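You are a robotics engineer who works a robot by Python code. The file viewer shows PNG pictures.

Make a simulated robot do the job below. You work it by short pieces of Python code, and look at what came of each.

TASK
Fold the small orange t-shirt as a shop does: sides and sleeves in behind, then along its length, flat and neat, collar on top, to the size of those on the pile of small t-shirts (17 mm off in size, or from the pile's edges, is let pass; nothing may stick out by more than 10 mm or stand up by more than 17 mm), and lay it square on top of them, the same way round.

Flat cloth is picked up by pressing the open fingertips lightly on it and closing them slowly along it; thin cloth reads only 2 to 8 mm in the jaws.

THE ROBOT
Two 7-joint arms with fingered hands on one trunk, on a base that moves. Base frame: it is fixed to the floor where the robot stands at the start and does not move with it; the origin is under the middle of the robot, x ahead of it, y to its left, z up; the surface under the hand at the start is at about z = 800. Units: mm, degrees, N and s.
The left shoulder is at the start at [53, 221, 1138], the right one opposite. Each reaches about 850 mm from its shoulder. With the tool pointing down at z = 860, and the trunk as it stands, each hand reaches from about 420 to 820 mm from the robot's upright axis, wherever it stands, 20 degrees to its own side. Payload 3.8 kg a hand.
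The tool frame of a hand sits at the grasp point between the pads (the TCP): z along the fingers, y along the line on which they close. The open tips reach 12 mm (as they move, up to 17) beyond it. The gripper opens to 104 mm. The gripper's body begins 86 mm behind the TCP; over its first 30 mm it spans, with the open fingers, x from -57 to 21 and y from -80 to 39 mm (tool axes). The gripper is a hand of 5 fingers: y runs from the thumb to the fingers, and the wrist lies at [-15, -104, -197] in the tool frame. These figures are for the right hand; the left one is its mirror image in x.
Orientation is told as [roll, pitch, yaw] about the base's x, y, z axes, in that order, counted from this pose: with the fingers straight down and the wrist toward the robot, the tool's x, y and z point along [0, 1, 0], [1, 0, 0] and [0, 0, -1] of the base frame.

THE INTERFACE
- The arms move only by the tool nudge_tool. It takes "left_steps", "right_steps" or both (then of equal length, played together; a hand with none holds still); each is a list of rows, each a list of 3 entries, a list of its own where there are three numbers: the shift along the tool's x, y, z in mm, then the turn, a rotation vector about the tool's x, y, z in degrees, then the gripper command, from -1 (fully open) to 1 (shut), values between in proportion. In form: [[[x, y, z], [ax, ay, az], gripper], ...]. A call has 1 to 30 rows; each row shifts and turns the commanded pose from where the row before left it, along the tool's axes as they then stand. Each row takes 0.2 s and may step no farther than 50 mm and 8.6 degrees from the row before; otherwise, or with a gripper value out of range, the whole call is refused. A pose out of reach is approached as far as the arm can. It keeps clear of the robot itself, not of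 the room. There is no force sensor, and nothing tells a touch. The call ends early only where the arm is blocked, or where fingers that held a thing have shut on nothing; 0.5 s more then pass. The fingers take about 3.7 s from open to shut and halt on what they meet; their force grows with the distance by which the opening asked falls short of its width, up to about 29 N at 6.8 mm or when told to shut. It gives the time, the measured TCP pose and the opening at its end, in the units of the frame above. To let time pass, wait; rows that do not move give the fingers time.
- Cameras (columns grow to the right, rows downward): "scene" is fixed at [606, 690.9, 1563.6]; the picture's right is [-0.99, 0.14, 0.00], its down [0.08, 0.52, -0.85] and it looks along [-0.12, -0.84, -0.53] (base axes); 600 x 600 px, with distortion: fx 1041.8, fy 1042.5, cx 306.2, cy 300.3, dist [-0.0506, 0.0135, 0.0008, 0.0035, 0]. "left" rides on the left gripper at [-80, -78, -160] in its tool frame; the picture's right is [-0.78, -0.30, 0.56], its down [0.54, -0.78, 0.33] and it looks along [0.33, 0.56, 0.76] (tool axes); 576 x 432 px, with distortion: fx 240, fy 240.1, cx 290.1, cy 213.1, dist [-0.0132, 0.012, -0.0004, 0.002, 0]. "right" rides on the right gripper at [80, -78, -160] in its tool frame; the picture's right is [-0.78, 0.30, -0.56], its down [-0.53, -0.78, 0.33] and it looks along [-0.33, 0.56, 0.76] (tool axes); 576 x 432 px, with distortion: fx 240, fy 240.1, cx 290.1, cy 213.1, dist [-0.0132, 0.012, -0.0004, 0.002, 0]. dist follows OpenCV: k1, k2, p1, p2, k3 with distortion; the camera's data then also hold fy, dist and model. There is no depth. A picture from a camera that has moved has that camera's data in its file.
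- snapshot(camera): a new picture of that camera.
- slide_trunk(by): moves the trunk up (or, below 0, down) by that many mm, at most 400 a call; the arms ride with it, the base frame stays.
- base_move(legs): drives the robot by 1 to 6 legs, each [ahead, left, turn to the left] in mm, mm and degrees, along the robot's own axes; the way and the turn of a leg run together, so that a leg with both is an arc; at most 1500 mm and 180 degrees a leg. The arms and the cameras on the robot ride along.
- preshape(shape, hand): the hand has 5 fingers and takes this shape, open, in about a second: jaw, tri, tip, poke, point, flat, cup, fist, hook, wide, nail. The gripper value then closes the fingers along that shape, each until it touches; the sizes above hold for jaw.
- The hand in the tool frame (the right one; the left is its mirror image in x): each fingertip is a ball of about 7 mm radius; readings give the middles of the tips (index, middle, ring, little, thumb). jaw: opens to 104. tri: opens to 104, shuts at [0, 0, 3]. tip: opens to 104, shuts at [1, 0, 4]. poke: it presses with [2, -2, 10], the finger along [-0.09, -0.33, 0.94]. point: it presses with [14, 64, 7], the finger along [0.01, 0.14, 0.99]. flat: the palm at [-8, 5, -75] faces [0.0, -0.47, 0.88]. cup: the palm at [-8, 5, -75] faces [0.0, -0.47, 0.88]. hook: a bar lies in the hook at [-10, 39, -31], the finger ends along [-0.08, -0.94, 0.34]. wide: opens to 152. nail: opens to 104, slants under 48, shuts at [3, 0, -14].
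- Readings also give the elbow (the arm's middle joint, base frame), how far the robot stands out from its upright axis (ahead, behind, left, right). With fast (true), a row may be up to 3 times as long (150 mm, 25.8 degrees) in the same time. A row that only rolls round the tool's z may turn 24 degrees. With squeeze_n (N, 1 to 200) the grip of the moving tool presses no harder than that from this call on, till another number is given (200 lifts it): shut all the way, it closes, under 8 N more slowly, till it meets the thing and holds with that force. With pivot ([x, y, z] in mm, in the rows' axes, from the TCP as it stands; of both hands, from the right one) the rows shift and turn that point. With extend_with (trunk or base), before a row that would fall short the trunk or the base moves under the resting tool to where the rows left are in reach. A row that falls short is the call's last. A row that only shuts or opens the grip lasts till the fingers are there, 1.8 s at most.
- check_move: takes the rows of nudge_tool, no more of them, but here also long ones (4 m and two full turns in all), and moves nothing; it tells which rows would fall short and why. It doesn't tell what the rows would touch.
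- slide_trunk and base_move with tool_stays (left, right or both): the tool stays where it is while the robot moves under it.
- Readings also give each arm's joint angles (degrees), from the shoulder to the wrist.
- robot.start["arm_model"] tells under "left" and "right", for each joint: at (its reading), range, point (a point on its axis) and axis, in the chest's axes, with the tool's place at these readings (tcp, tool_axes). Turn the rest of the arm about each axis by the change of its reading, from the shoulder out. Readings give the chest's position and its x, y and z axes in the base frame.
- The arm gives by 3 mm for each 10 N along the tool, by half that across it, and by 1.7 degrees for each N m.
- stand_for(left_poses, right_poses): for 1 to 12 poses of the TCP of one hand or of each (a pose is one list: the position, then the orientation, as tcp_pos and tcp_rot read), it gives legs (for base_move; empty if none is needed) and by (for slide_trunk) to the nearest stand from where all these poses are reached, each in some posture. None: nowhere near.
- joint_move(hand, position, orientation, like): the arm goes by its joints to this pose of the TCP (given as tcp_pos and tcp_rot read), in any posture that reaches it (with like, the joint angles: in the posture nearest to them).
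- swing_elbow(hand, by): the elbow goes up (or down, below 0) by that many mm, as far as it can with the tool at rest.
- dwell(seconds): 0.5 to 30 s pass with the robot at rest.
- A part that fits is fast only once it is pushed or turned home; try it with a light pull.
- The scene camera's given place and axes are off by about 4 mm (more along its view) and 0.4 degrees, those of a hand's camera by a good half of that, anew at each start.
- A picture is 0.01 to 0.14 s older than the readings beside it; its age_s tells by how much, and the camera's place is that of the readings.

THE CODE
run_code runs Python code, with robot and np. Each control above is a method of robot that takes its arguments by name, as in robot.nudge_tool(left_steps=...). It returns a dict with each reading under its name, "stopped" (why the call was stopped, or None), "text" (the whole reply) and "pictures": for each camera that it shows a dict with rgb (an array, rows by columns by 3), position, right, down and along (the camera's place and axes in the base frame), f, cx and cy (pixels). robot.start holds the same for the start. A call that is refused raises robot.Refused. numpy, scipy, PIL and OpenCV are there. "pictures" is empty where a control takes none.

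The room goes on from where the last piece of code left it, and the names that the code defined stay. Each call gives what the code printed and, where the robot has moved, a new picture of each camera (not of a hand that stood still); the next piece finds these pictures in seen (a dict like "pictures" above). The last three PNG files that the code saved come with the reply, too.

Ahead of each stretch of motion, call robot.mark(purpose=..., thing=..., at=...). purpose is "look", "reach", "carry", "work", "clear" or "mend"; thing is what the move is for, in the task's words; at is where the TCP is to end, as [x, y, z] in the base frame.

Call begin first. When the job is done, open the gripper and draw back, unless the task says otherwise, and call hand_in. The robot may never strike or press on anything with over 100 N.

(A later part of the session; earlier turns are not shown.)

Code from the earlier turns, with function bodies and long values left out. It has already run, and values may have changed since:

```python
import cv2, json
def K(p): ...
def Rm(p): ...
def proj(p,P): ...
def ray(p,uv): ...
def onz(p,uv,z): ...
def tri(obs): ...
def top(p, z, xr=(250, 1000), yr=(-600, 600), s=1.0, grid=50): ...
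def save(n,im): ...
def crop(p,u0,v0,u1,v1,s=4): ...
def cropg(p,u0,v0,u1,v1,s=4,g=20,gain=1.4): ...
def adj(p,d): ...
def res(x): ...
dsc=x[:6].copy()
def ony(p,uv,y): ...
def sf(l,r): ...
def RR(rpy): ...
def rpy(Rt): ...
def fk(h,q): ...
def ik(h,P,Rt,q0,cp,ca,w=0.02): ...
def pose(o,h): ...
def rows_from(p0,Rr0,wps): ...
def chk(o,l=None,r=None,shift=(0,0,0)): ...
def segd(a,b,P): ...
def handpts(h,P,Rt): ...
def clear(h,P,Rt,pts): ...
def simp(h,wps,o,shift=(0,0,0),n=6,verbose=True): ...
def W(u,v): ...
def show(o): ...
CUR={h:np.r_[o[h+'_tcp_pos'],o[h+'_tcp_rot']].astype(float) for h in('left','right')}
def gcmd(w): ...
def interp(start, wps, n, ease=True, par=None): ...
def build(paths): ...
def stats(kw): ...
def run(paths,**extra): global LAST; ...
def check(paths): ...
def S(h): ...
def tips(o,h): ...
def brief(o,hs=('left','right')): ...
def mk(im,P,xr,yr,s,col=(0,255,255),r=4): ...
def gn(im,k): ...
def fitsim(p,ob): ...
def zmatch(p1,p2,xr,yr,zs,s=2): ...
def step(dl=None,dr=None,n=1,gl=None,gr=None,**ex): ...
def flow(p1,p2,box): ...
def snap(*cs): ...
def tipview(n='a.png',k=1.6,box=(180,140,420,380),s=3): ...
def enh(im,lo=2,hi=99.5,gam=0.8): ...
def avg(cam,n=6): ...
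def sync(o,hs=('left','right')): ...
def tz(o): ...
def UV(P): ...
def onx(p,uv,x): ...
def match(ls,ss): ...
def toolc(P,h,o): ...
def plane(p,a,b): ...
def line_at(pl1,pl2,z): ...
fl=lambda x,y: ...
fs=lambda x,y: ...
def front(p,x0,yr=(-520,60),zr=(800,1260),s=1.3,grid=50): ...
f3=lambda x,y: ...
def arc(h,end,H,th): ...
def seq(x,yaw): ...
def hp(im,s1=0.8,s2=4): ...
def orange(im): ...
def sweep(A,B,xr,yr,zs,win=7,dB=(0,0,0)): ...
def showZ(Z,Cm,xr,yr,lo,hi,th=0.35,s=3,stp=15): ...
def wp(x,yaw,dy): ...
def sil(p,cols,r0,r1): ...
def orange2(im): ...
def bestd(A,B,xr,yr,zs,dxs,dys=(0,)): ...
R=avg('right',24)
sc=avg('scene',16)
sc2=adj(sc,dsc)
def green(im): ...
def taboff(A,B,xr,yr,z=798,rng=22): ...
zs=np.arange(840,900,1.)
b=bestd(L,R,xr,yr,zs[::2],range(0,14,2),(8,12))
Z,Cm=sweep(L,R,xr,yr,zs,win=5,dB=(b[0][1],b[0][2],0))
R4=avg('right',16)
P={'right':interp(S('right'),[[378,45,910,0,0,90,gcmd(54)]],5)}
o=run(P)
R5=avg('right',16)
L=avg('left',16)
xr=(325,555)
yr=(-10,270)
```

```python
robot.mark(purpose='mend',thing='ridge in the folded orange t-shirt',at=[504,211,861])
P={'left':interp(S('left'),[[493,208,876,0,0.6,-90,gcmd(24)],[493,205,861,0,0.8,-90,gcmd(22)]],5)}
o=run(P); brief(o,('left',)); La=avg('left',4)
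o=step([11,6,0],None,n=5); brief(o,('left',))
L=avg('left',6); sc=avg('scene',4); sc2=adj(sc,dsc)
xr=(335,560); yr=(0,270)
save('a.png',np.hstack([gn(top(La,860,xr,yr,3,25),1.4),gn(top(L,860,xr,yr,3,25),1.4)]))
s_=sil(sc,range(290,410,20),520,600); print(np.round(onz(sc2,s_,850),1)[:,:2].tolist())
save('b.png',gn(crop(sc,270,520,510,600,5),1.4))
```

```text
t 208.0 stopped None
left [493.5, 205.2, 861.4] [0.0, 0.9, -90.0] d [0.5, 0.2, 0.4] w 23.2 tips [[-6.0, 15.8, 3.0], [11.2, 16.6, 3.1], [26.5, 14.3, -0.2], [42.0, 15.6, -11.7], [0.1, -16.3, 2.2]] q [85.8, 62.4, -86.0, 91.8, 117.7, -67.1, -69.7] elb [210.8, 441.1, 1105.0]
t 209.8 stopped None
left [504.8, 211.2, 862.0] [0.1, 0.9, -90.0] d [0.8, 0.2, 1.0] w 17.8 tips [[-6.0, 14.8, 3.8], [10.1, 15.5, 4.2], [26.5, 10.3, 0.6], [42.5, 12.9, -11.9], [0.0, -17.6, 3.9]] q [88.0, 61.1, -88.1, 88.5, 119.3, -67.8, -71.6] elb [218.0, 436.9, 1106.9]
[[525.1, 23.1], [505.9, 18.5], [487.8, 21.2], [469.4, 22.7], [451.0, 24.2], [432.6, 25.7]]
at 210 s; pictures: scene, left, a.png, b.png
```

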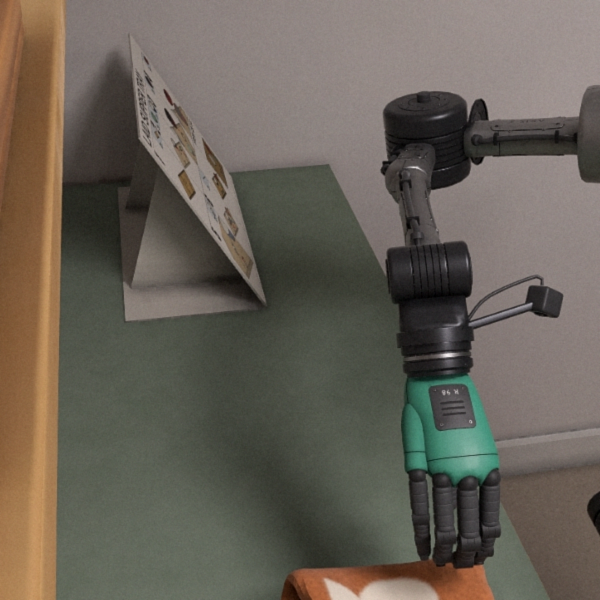

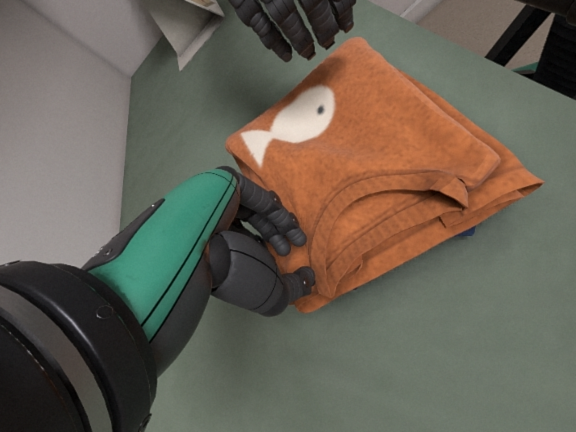

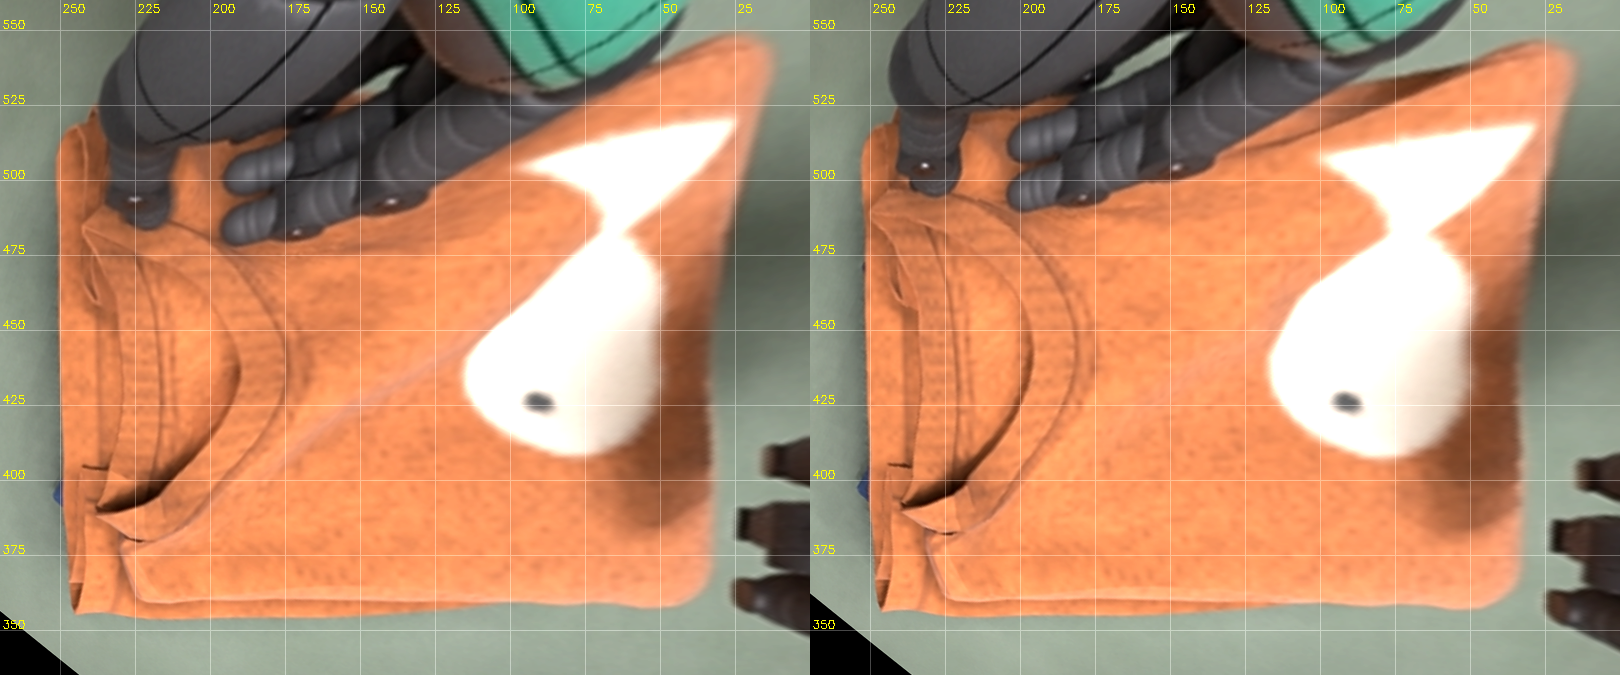

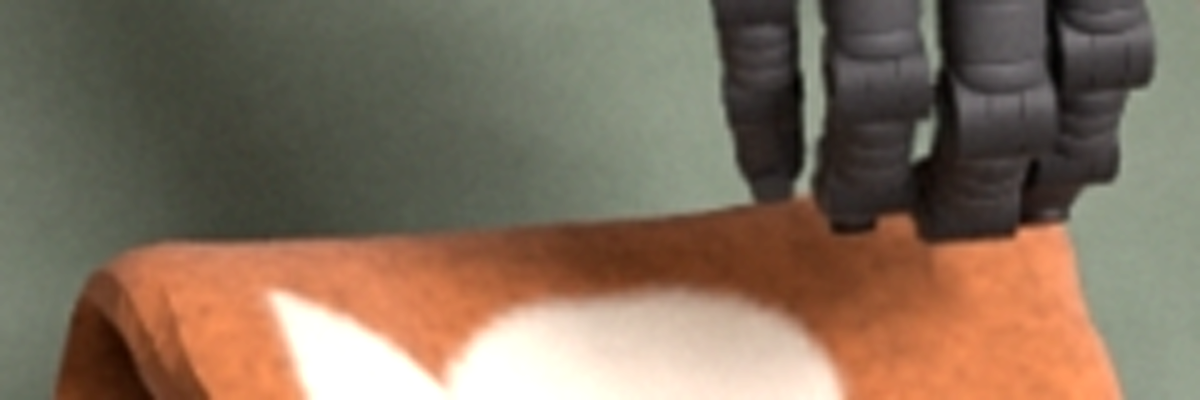

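```python
L=avg('left',20); R=avg('right',12); sc=avg('scene',16); sc2=adj(sc,dsc); L5,S5,R6=L,sc2,R
xr=(335,555); yr=(5,110); zs=np.arange(845,905,1.)
b=bestd(sc2,L,xr,yr,zs[::2],range(-10,-2,1)); print(b)
Z,Cm=sweep(sc2,L,xr,yr,zs,win=5,dB=(b[0][1],0,0))
save('a.png',np.hstack([showZ(Z,Cm,xr,yr,840,900,0.45,4,10),gn(top(sc2,875,xr,yr,4,25),1.4),gn(top(L,875,xr,yr,4,25),1.3)]))
save('b.png',np.hstack([gn(crop(L,210,100,330,220,7),1.4),gn(crop(R,300,270,420,390,7),2.0)]))
xr=(335,555); yr=(15,250)
b=bestd(L,R,xr,yr,zs[::3],range(0,12,2),(6,)); print(b)
Z,Cm=sweep(L,R,xr,yr,zs,win=6,dB=(b[0][1],6,0))
save('c.png',np.hstack([showZ(Z,Cm,xr,yr,840,900,0.4,3,12),gn(top(L,865,xr,yr,3,25),1.3)]))
```

```text
[(0.615, -5, 0), (0.612, -6, 0), (0.594, -4, 0), (0.586, -7, 0)]
[(0.462, 6, 6), (0.427, 8, 6), (0.421, 4, 6), (0.397, 10, 6)]
at 210 s; pictures: a.png, b.png, c.png
```

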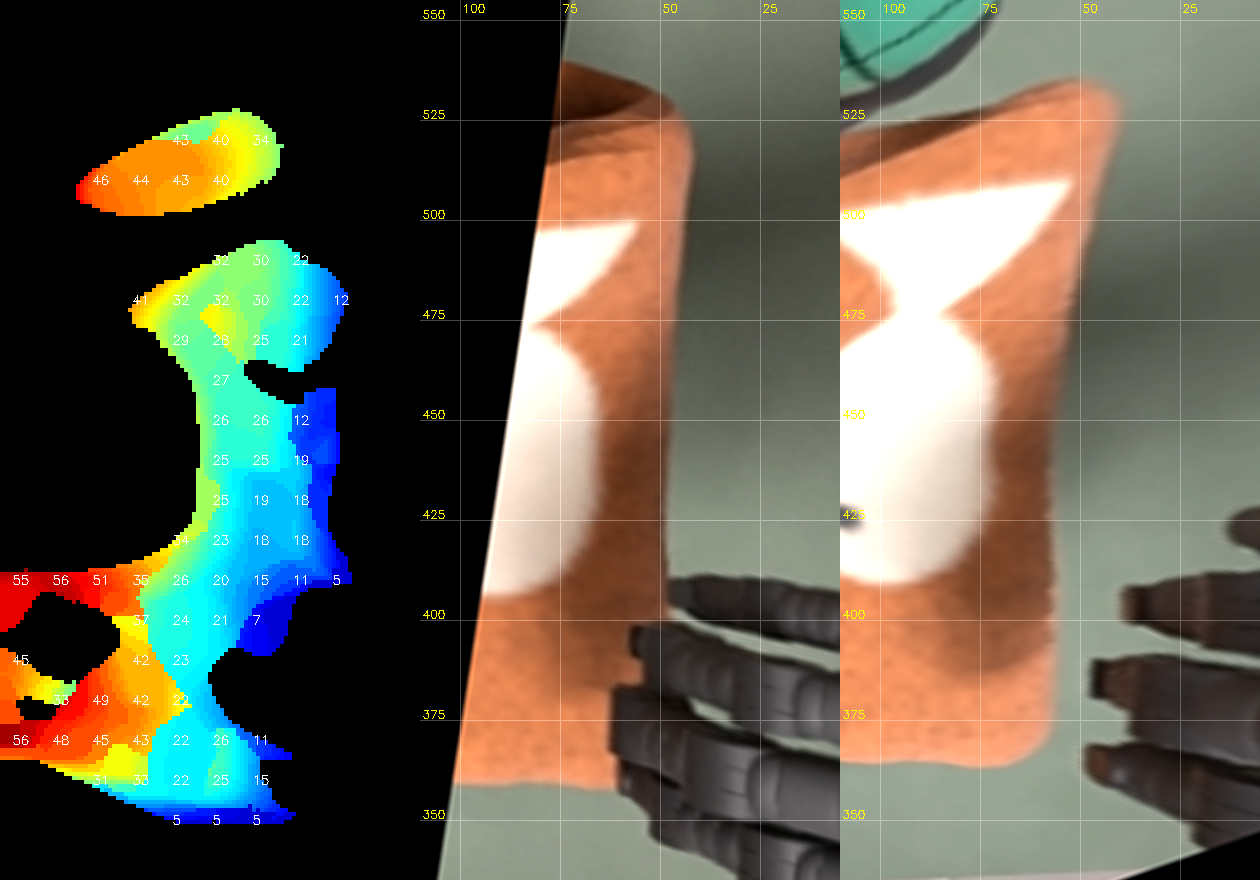

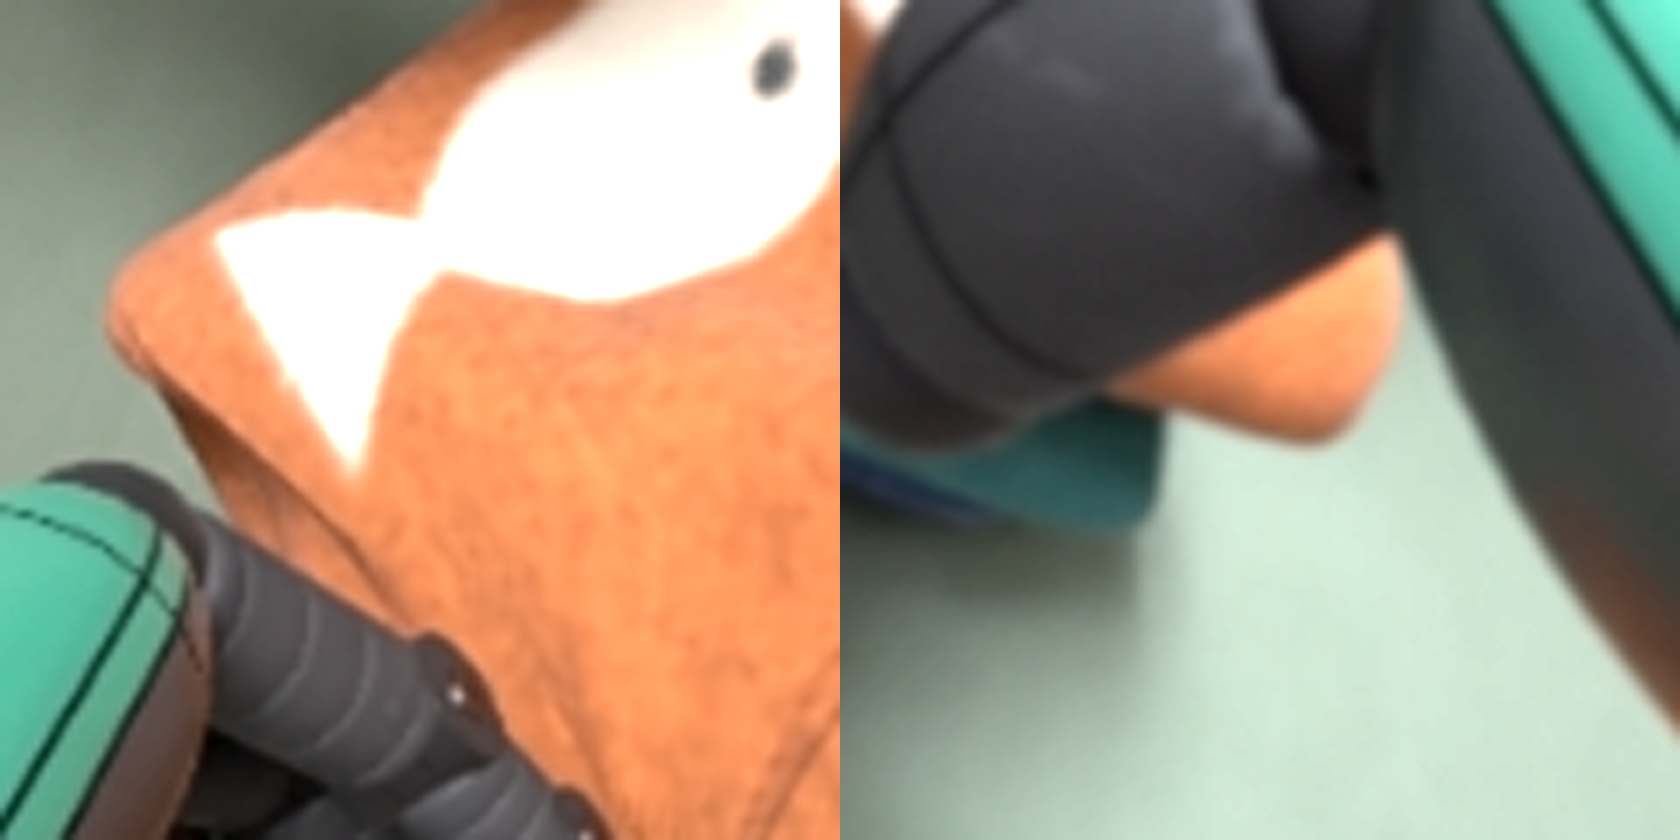

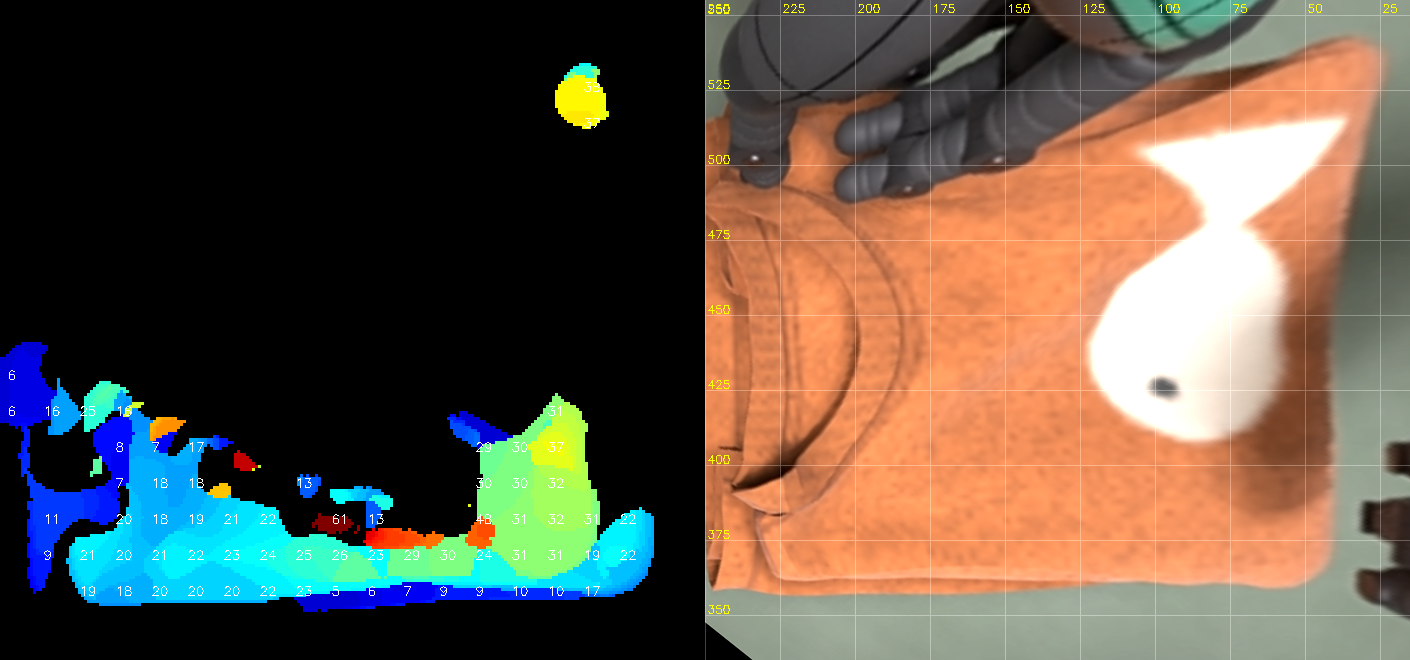

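```python
robot.mark(purpose='mend',thing='fold edge of the folded orange t-shirt',at=[490,56,860])
g50=gcmd(50)
P={'left':interp(S('left'),[[504,208,890,0,1,-90,gcmd(26)],[497,140,916,0,3,-90,gcmd(40)],[490,56,908,0,4.8,-90,g50]],11),
   'right':interp(S('right'),[[358,-25,915,0,0,90,gcmd(54)]],11)}
check(P)
o=run(P); brief(o)
L=avg('left',12); R=avg('right',12); L6,R7=L,R
xr=(325,560); yr=(-10,270)
im=gn(top(L,850,xr,yr,3,25),1.4); mk(im,tips(o,'left')[[0,1,2,4]],xr,yr,3,r=21)
save('a.png',np.hstack([gn(top(R,850,xr,yr,3,25),1.6),im]))
```

```text
{'left_steps': (11, np.float64(24.7), np.float64(0.7)), 'right_steps': (11, np.float64(8.3), np.float64(0.0))}
every row is in reach
t 212.4 stopped None
left [490.6, 55.3, 908.3] [-0.1, 4.9, -89.9] d [0.6, -0.7, 0.3] w 49.1 tips [[-5.8, 31.8, 4.5], [11.3, 31.7, 4.5], [26.5, 32.3, -0.5], [41.4, 35.1, -11.4], [0.3, -33.0, 2.9]] q [95.3, 45.1, -89.7, 96.9, 109.0, -63.7, -43.5] elb [279.9, 382.1, 1125.0]
right [356.6, -25.0, 915.6] [0.1, -0.1, 90.0] d [-1.4, 0.0, 0.6] w 53.0 tips [[5.5, 34.0, 3.9], [-10.7, 34.4, 4.0], [-27.7, 33.4, -0.4], [-43.2, 37.1, -12.2], [-0.4, -35.4, 3.3]] q [86.2, 47.4, -82.0, 125.0, 91.9, -57.9, -15.6] elb [268.0, -440.8, 1094.8]
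at 212 s; pictures: scene, right, left, a.png
```

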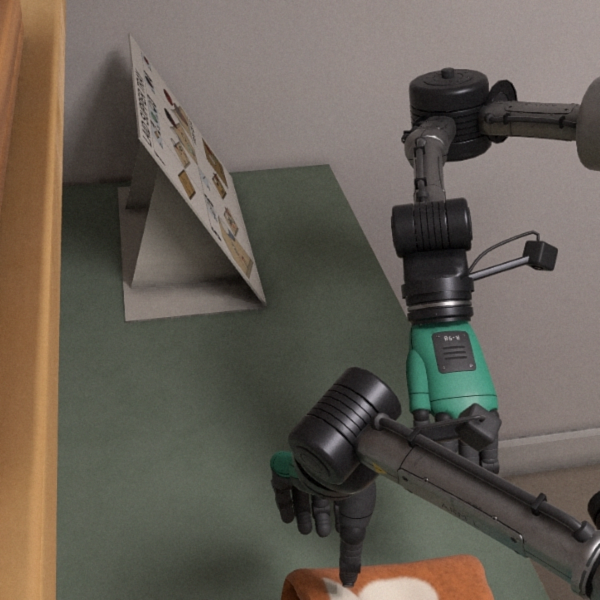

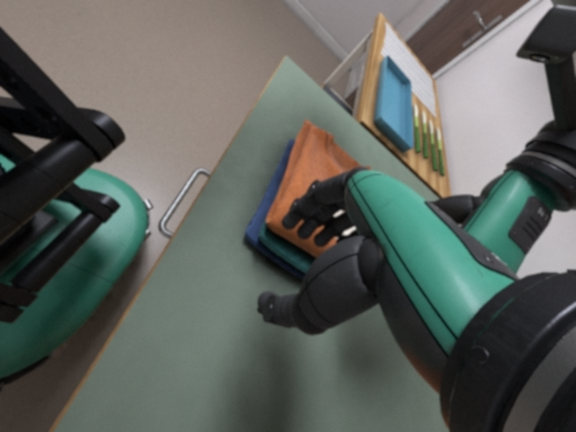

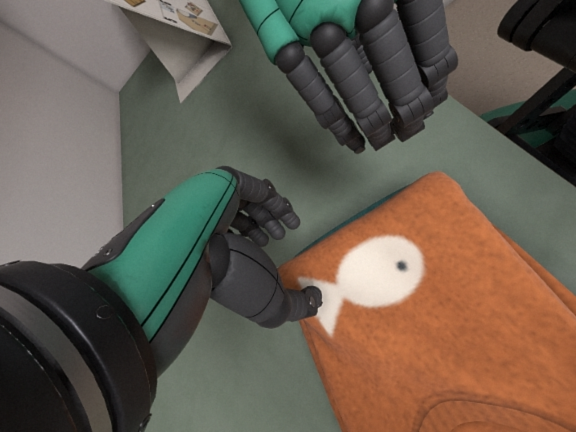

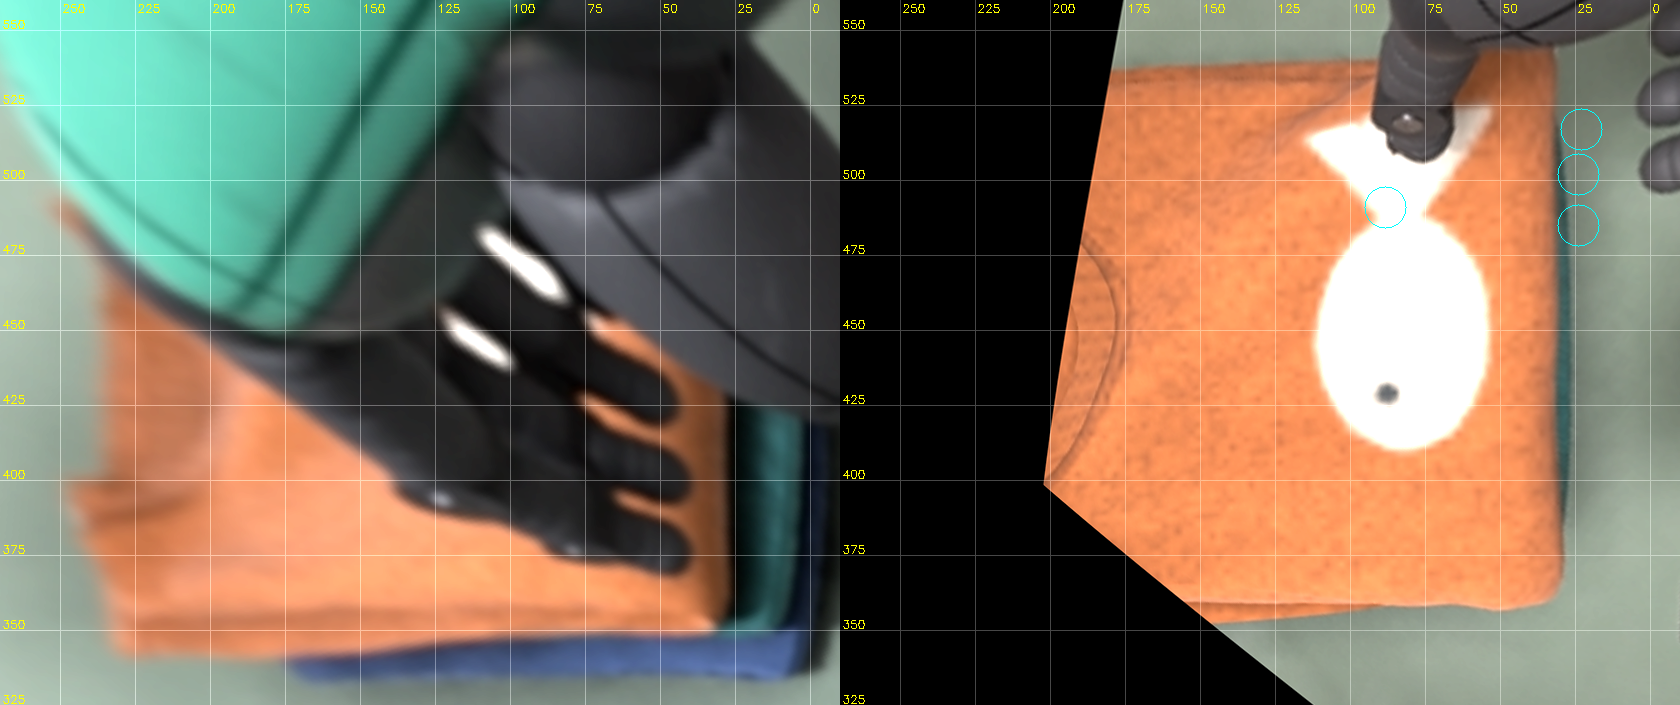

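```python
o=step([0,0,-40],None,n=5); brief(o,('left',))
for i in range(4):
    give=o['left_tcp_pos'][2]-CUR['left'][2]
    if give>1.3: break
    o=step([0,0,-3 if give<0.6 else -1.5],None,n=1); print(np.round(CUR['left'][2],1),o['left_tcp_pos'],o['left_tcp_rot'])
tz(o)
Q=snap('left','right')
save('a.png',np.hstack([gn(crop(Q['left'],200,140,440,380,3),1.3),gn(crop(Q['right'],230,100,470,340,3),1.8)]))
```

```text
t 213.8 stopped None
left [490.6, 56.1, 867.9] [-0.1, 4.9, -90.0] d [0.6, 0.1, -0.1] w 49.1 tips [[-5.8, 31.8, 4.5], [11.3, 31.7, 4.5], [26.5, 32.3, -0.5], [41.4, 35.1, -11.4], [0.3, -33.0, 2.9]] q [91.1, 44.7, -90.8, 95.9, 106.4, -60.4, -45.5] elb [279.1, 380.0, 1107.8]
865.0 [490.9, 56.2, 865.6] [0.0, 4.9, -90.0]
863.5 [490.8, 56.3, 863.9] [0.0, 4.9, -90.0]
860.5 [490.9, 56.3, 860.6] [0.0, 5.0, -90.0]
857.5 [490.8, 56.5, 858.4] [0.0, 5.0, -90.0]
left tip centres z [851.1 851.2 856.1 866.7 858.2]
right tip centres z [911.4 911.3 915.6 927.3 912. ]
at 216 s; pictures: scene, left, a.png
```

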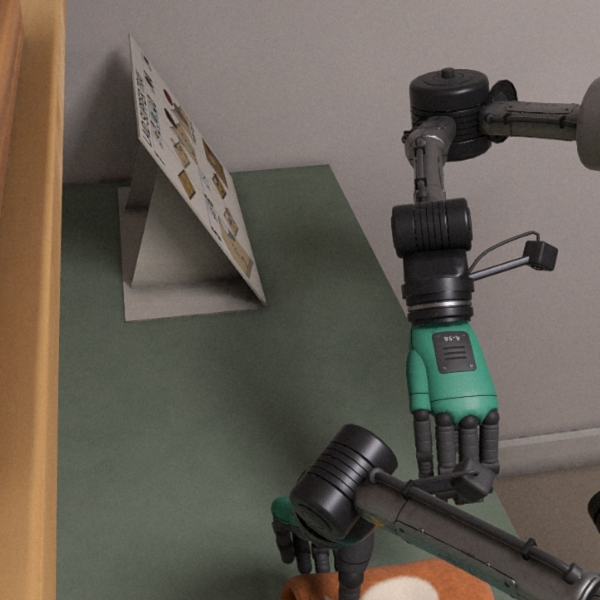

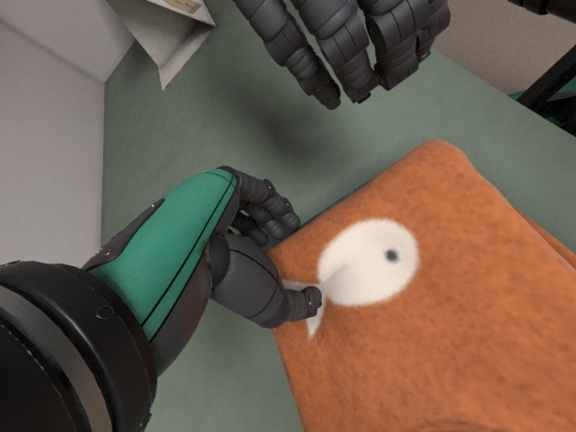

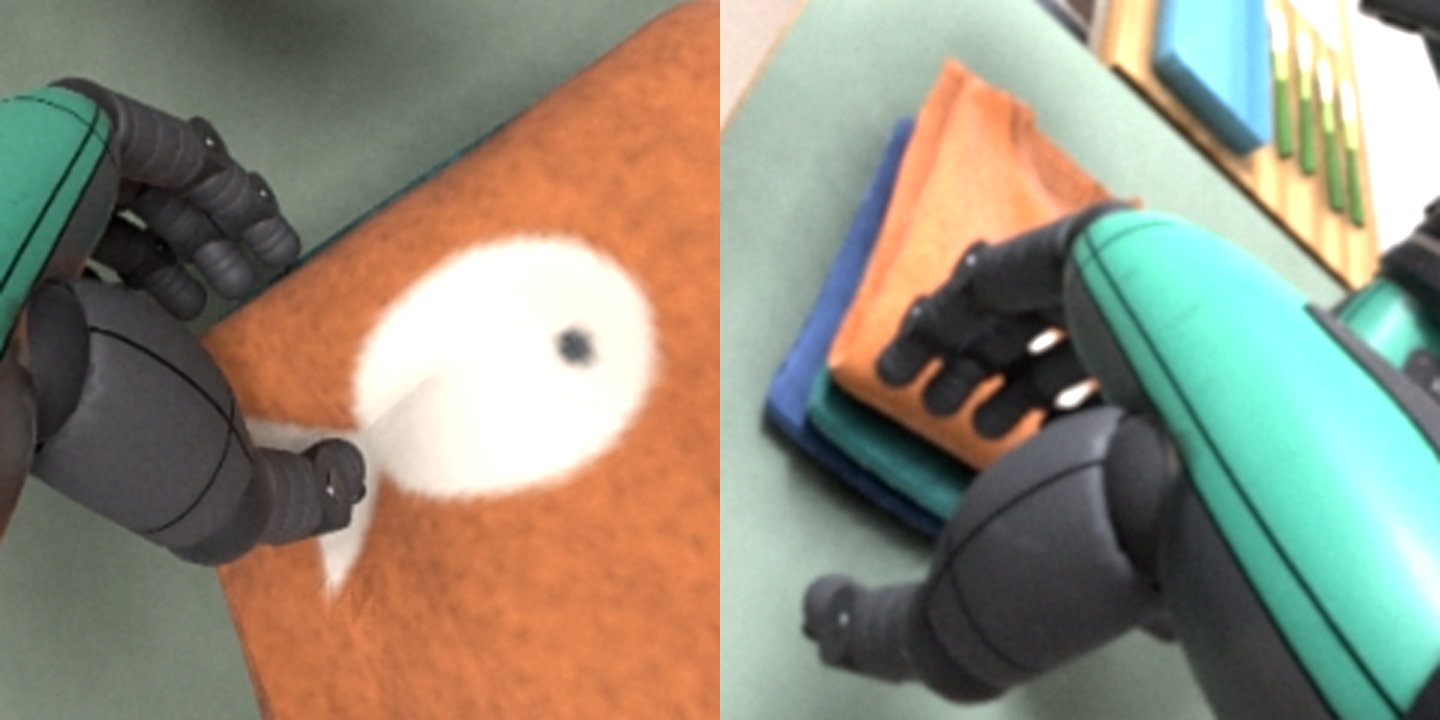

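```python
ws=np.linspace(50,24,8)[1:]
a=np.array(S('left')); A=np.tile(a,(len(ws),1))
A[:,1]=a[1]+14*np.arange(1,8)/7; A[:,2]=856.6; A[:,4]=np.degrees(np.arcsin(5.9/(ws+16))); A[:,6]=[gcmd(w) for w in ws]
o=run({'left':A},squeeze_n=7); brief(o,('left',)); tz(o)
Q=snap('left','right','scene')
save('a.png',np.hstack([gn(crop(Q['left'],200,140,440,380,3),1.3),gn(crop(Q['right'],230,100,470,340,3),1.8)]))
save('b.png',gn(crop(Q['scene'],260,500,510,600,5),1.4))
```

```text
t 218.0 stopped None
left [490.7, 69.3, 857.6] [0.1, 8.7, -90.0] d [0.7, -0.7, 1.0] w 27.9 tips [[-5.2, 18.7, 3.3], [10.4, 20.0, 2.5], [26.7, 18.2, -0.6], [41.5, 20.7, -12.6], [0.2, -15.5, 0.4]] q [93.0, 44.6, -93.7, 95.9, 104.6, -61.2, -44.5] elb [281.0, 379.8, 1112.9]
left tip centres z [851.5 852.1 855.5 867.  859.5]
right tip centres z [911.4 911.3 915.6 927.3 912. ]
at 218 s; pictures: scene, left, a.png, b.png
```

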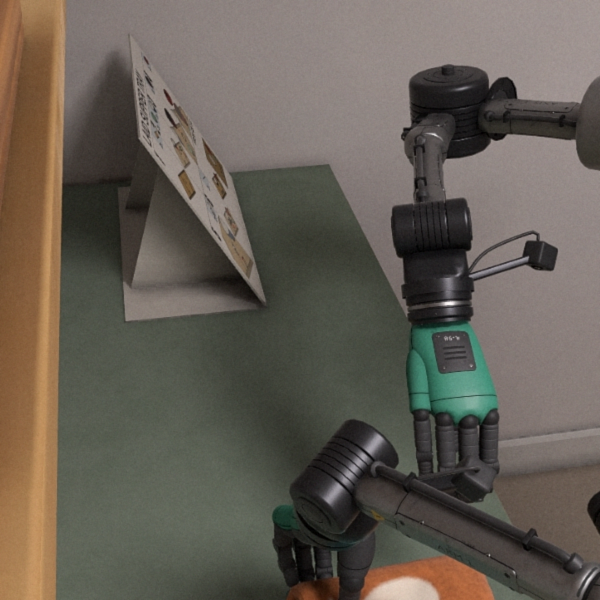

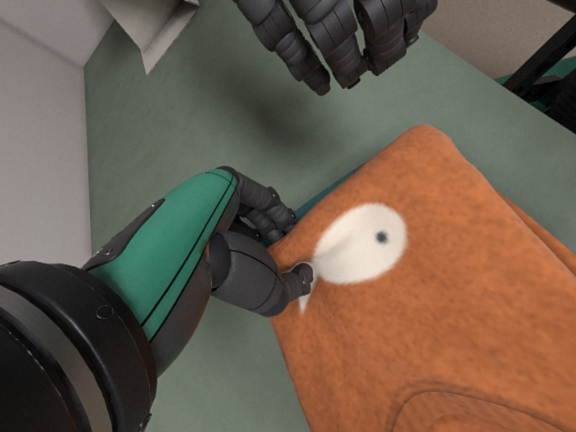

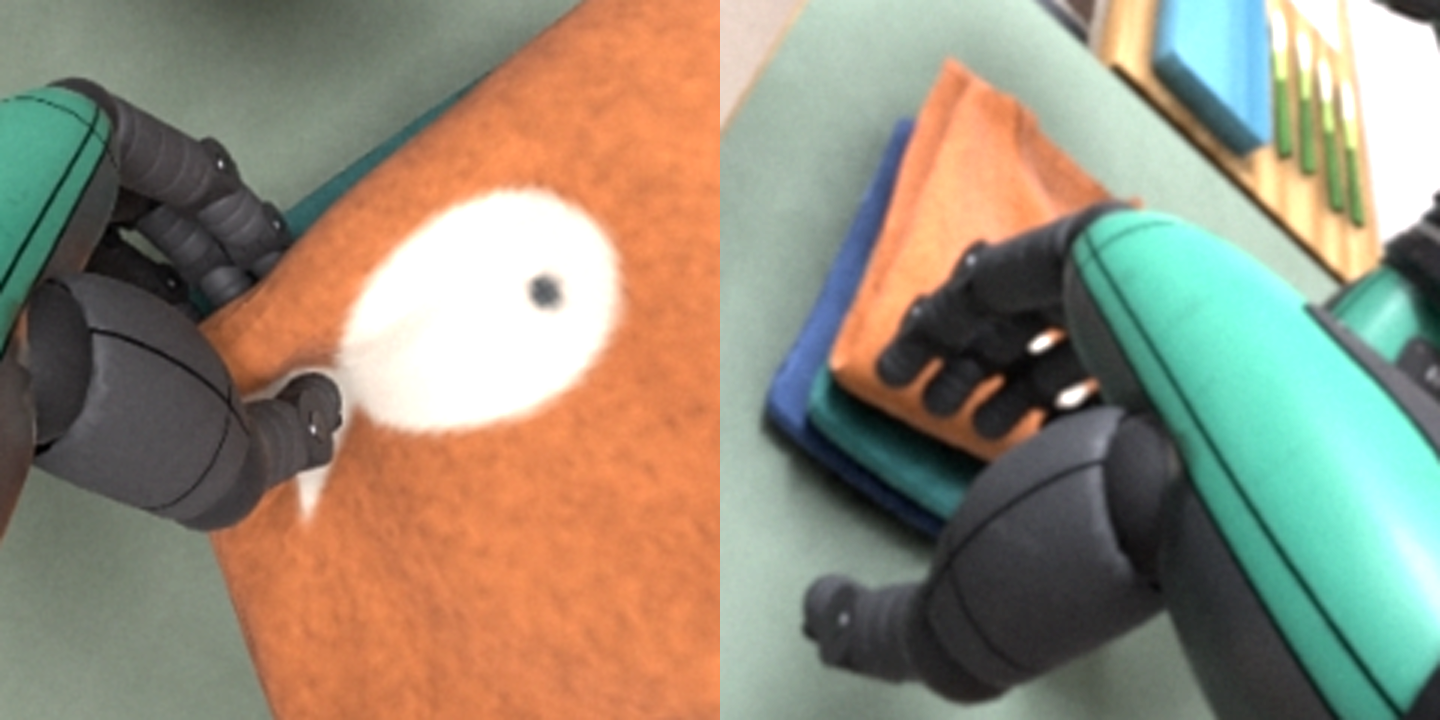

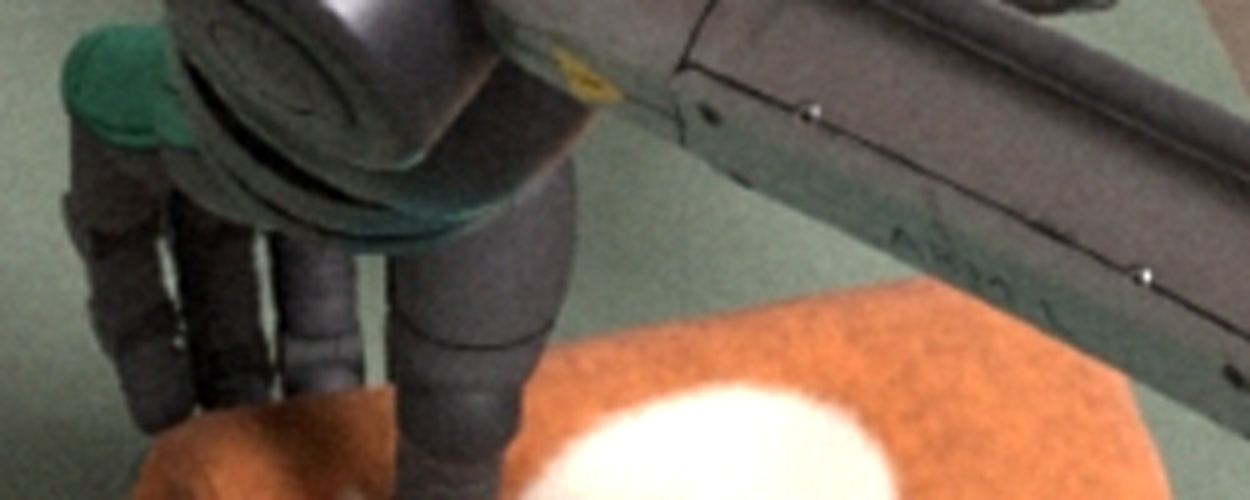

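```python
Ra=avg('right',6)
o=step([0,7,0],None,n=4,gl=1,squeeze_n=13); brief(o,('left',))
o=step([0,-1,10],None,n=3)
o=step([0,-9,0],None,n=3); brief(o,('left',))
Rb=avg('right',6); L=avg('left',4)
xr=(325,520); yr=(-10,270)
save('a.png',np.hstack([gn(top(Ra,852,xr,yr,3,25),1.6),gn(top(Rb,852,xr,yr,3,25),1.6)]))
save('b.png',gn(crop(L,200,120,480,400,3),1.3))
```

```text
t 219.4 stopped None
left [490.3, 75.6, 857.6] [0.1, 8.6, -89.9] d [0.3, -1.4, 1.0] w 15.5 tips [[-6.3, 13.5, 2.7], [10.8, 14.5, 1.9], [27.5, 10.3, 0.7], [43.2, 11.6, -11.5], [-1.0, -6.8, -0.6]] q [92.8, 45.6, -93.5, 96.2, 104.9, -61.3, -45.2] elb [277.0, 384.0, 1111.9]
t 221.5 stopped None
left [490.2, 66.9, 865.8] [0.0, 8.6, -89.9] d [0.2, -0.1, -0.8] w 11.6 tips [[-5.1, 12.7, 3.8], [10.9, 11.9, 3.8], [27.8, 7.8, 0.3], [41.7, 8.8, -12.2], [-1.0, -7.7, 0.9]] q [93.3, 44.5, -92.8, 96.3, 104.7, -62.1, -43.6] elb [280.9, 380.1, 1114.0]
at 222 s; pictures: scene, left, a.png, b.png
```

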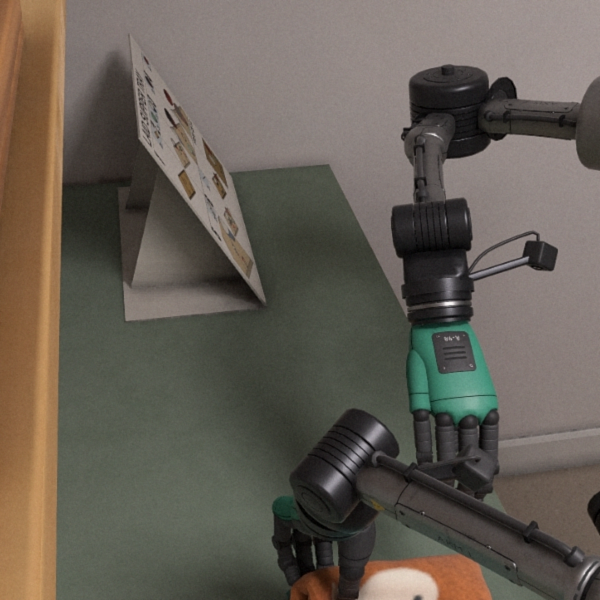

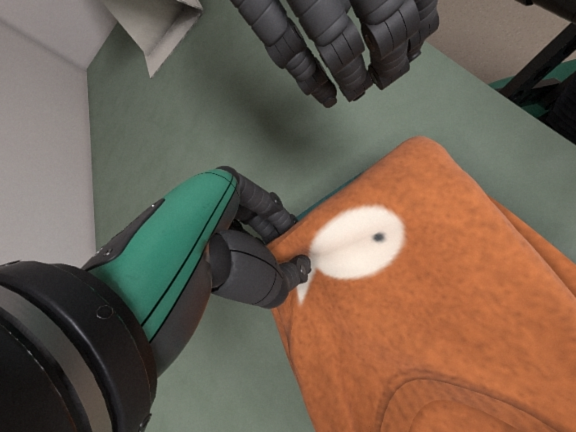

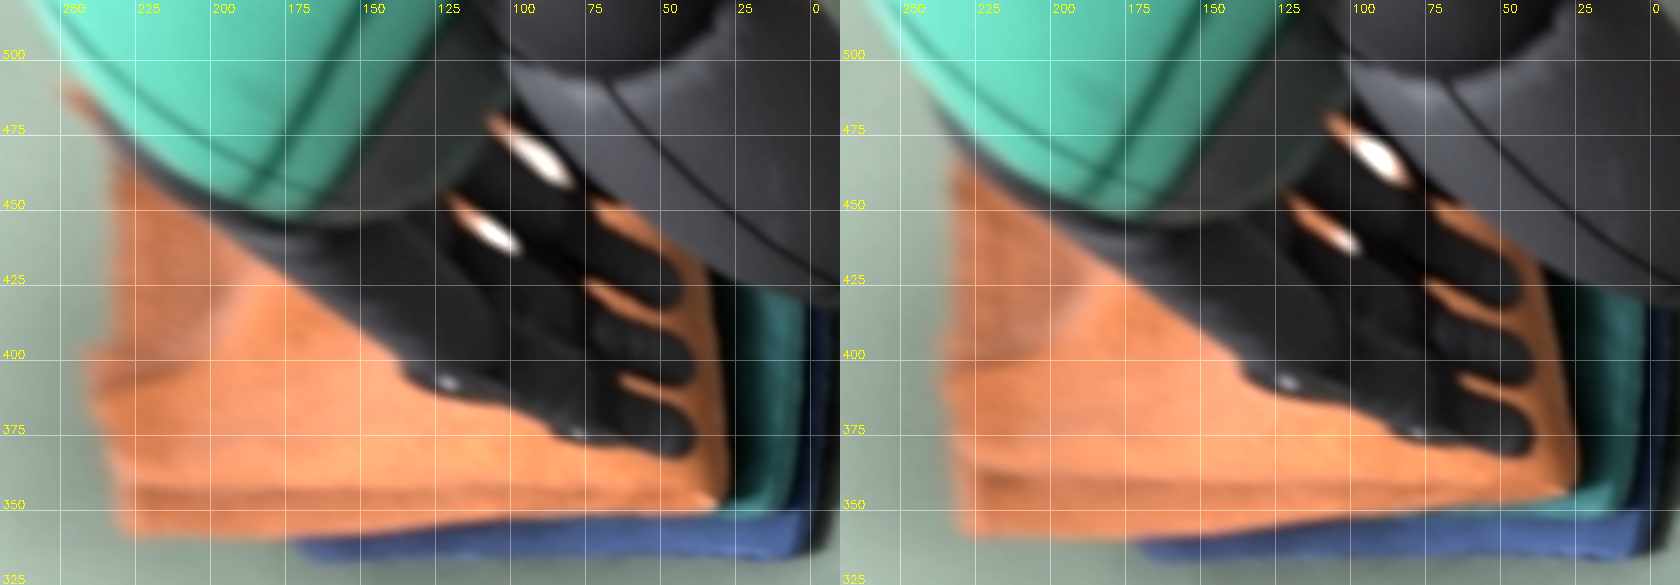

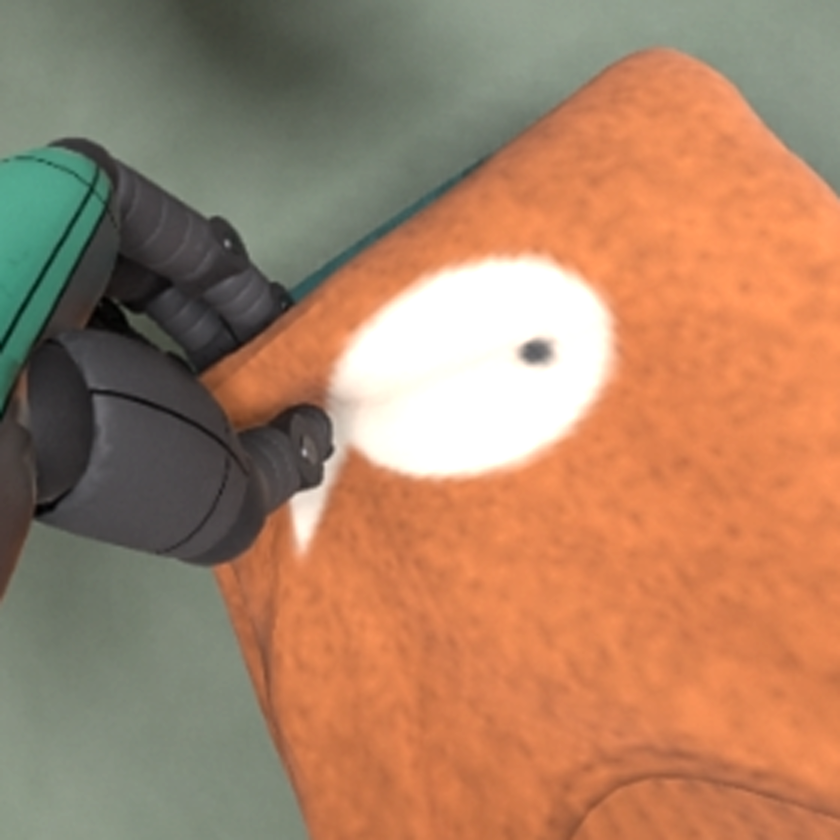

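```python
o=step([-2,-10,3,0,-5,0],None,n=4); brief(o,('left',))
Rc=avg('right',6); L=avg('left',4)
xr=(325,520); yr=(-10,270)
save('a.png',np.hstack([gn(top(Rb,852,xr,yr,3,25),1.6),gn(top(Rc,852,xr,yr,3,25),1.6)]))
save('b.png',gn(L['rgb'],1.2))
```

```text
t 222.6 stopped None
left [488.6, 56.8, 869.1] [-0.3, 3.6, -90.0] d [0.6, -0.2, -0.5] w 11.6 tips [[-5.1, 12.7, 3.8], [10.9, 11.9, 3.8], [27.8, 7.8, 0.3], [41.7, 8.8, -12.2], [-0.7, -7.4, 0.3]] q [91.1, 45.7, -90.6, 96.5, 107.8, -59.8, -46.4] elb [277.0, 384.1, 1107.1]
at 223 s; pictures: scene, left, a.png, b.png
```

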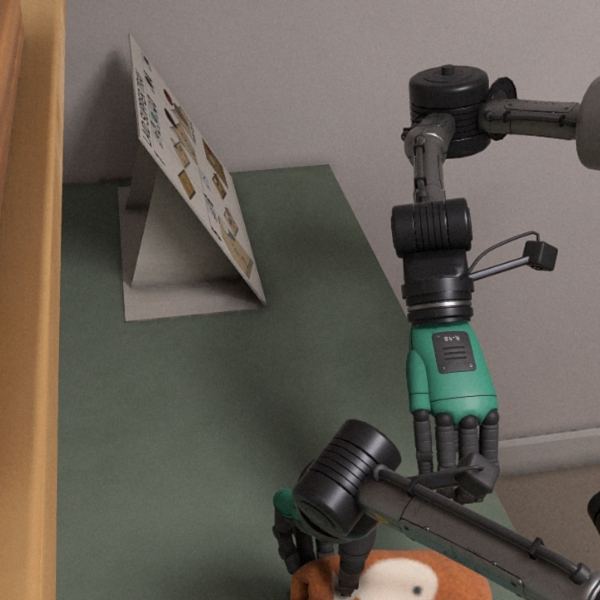

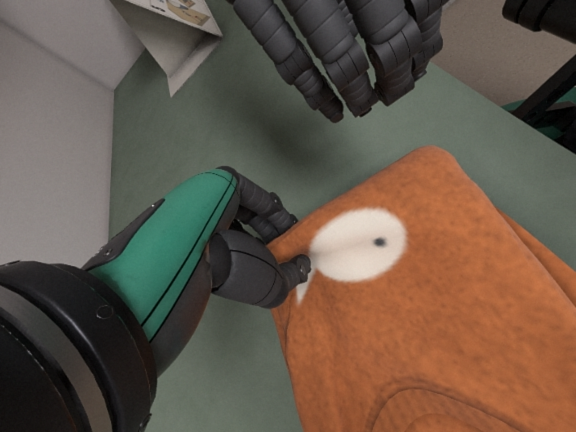

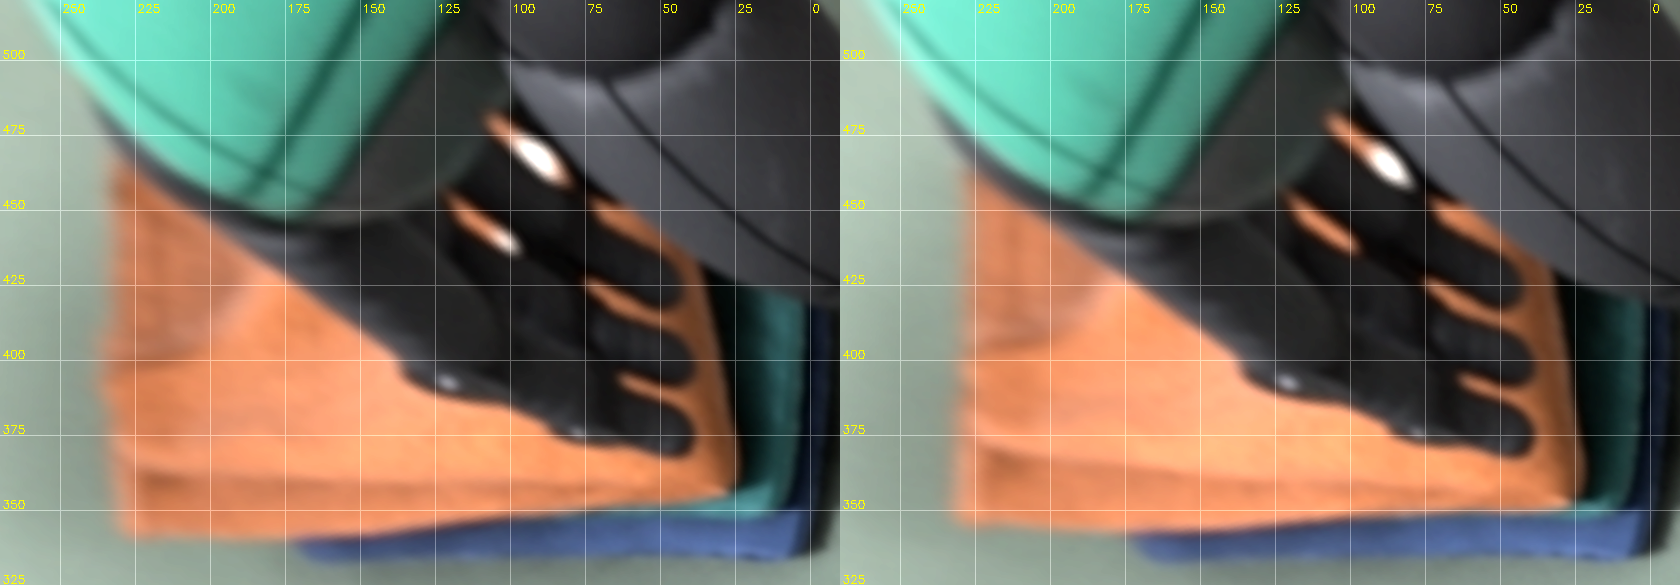

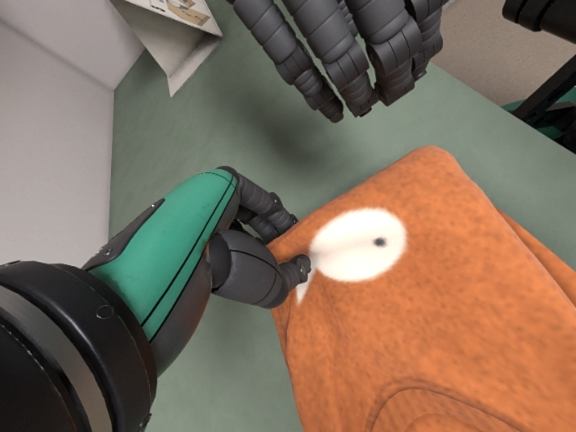

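```python
robot.mark(purpose='mend',thing='near end of the fold of the orange t-shirt',at=[372,42,857])
P={'right':interp(S('right'),[[369,28,900,0,-4,90,g50],[373,42,884,0,-5.2,90,g50],[373,42,858,0,-5.2,90,g50]],9)}
check(P)
o=run(P); brief(o)
for i in range(3):
    give=o['right_tcp_pos'][2]-CUR['right'][2]
    if give>1.0: break
    o=step(None,[0,0,-2],n=1); print(np.round(CUR['right'][2],1),o['right_tcp_pos'],o['right_tcp_rot'])
tz(o)
Q=snap('left','right')
save('a.png',np.hstack([gn(crop(Q['left'],260,80,540,340,3),1.3),gn(crop(Q['right'],170,100,450,360,3),1.8)]))
```

```text
{'right_steps': (9, np.float64(14.7), np.float64(0.9))}
every row is in reach
t 224.8 stopped None
left [488.6, 56.8, 869.1] [-0.3, 3.6, -90.0] d [0.6, -0.2, -0.5] w 11.6 tips [[-5.1, 12.7, 3.8], [10.9, 11.9, 3.8], [27.8, 7.8, 0.3], [41.7, 8.8, -12.2], [-0.7, -7.4, 0.3]] q [91.1, 45.7, -90.6, 96.5, 107.8, -59.7, -46.4] elb [277.0, 384.1, 1107.1]
right [371.7, 42.9, 858.8] [0.1, -5.3, 90.1] d [-1.3, 0.9, 0.8] w 50.7 tips [[6.5, 31.9, 4.0], [-11.8, 32.7, 4.6], [-27.9, 32.9, 0.0], [-43.6, 34.6, -12.3], [0.1, -33.9, 3.1]] q [80.2, 36.2, -86.8, 115.1, 83.7, -48.1, -15.6] elb [294.0, -394.8, 1059.0]
856.0 [372.1, 42.4, 857.0] [0.0, -5.3, 90.1]
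854.0 [372.3, 42.7, 856.2] [0.0, -5.4, 90.1]
left tip centres z [864.6 864.6 868.3 880.6 869.4]
right tip centres z [855.2 856.6 859.3 871.7 849.9]
at 226 s; pictures: scene, right, a.png
```

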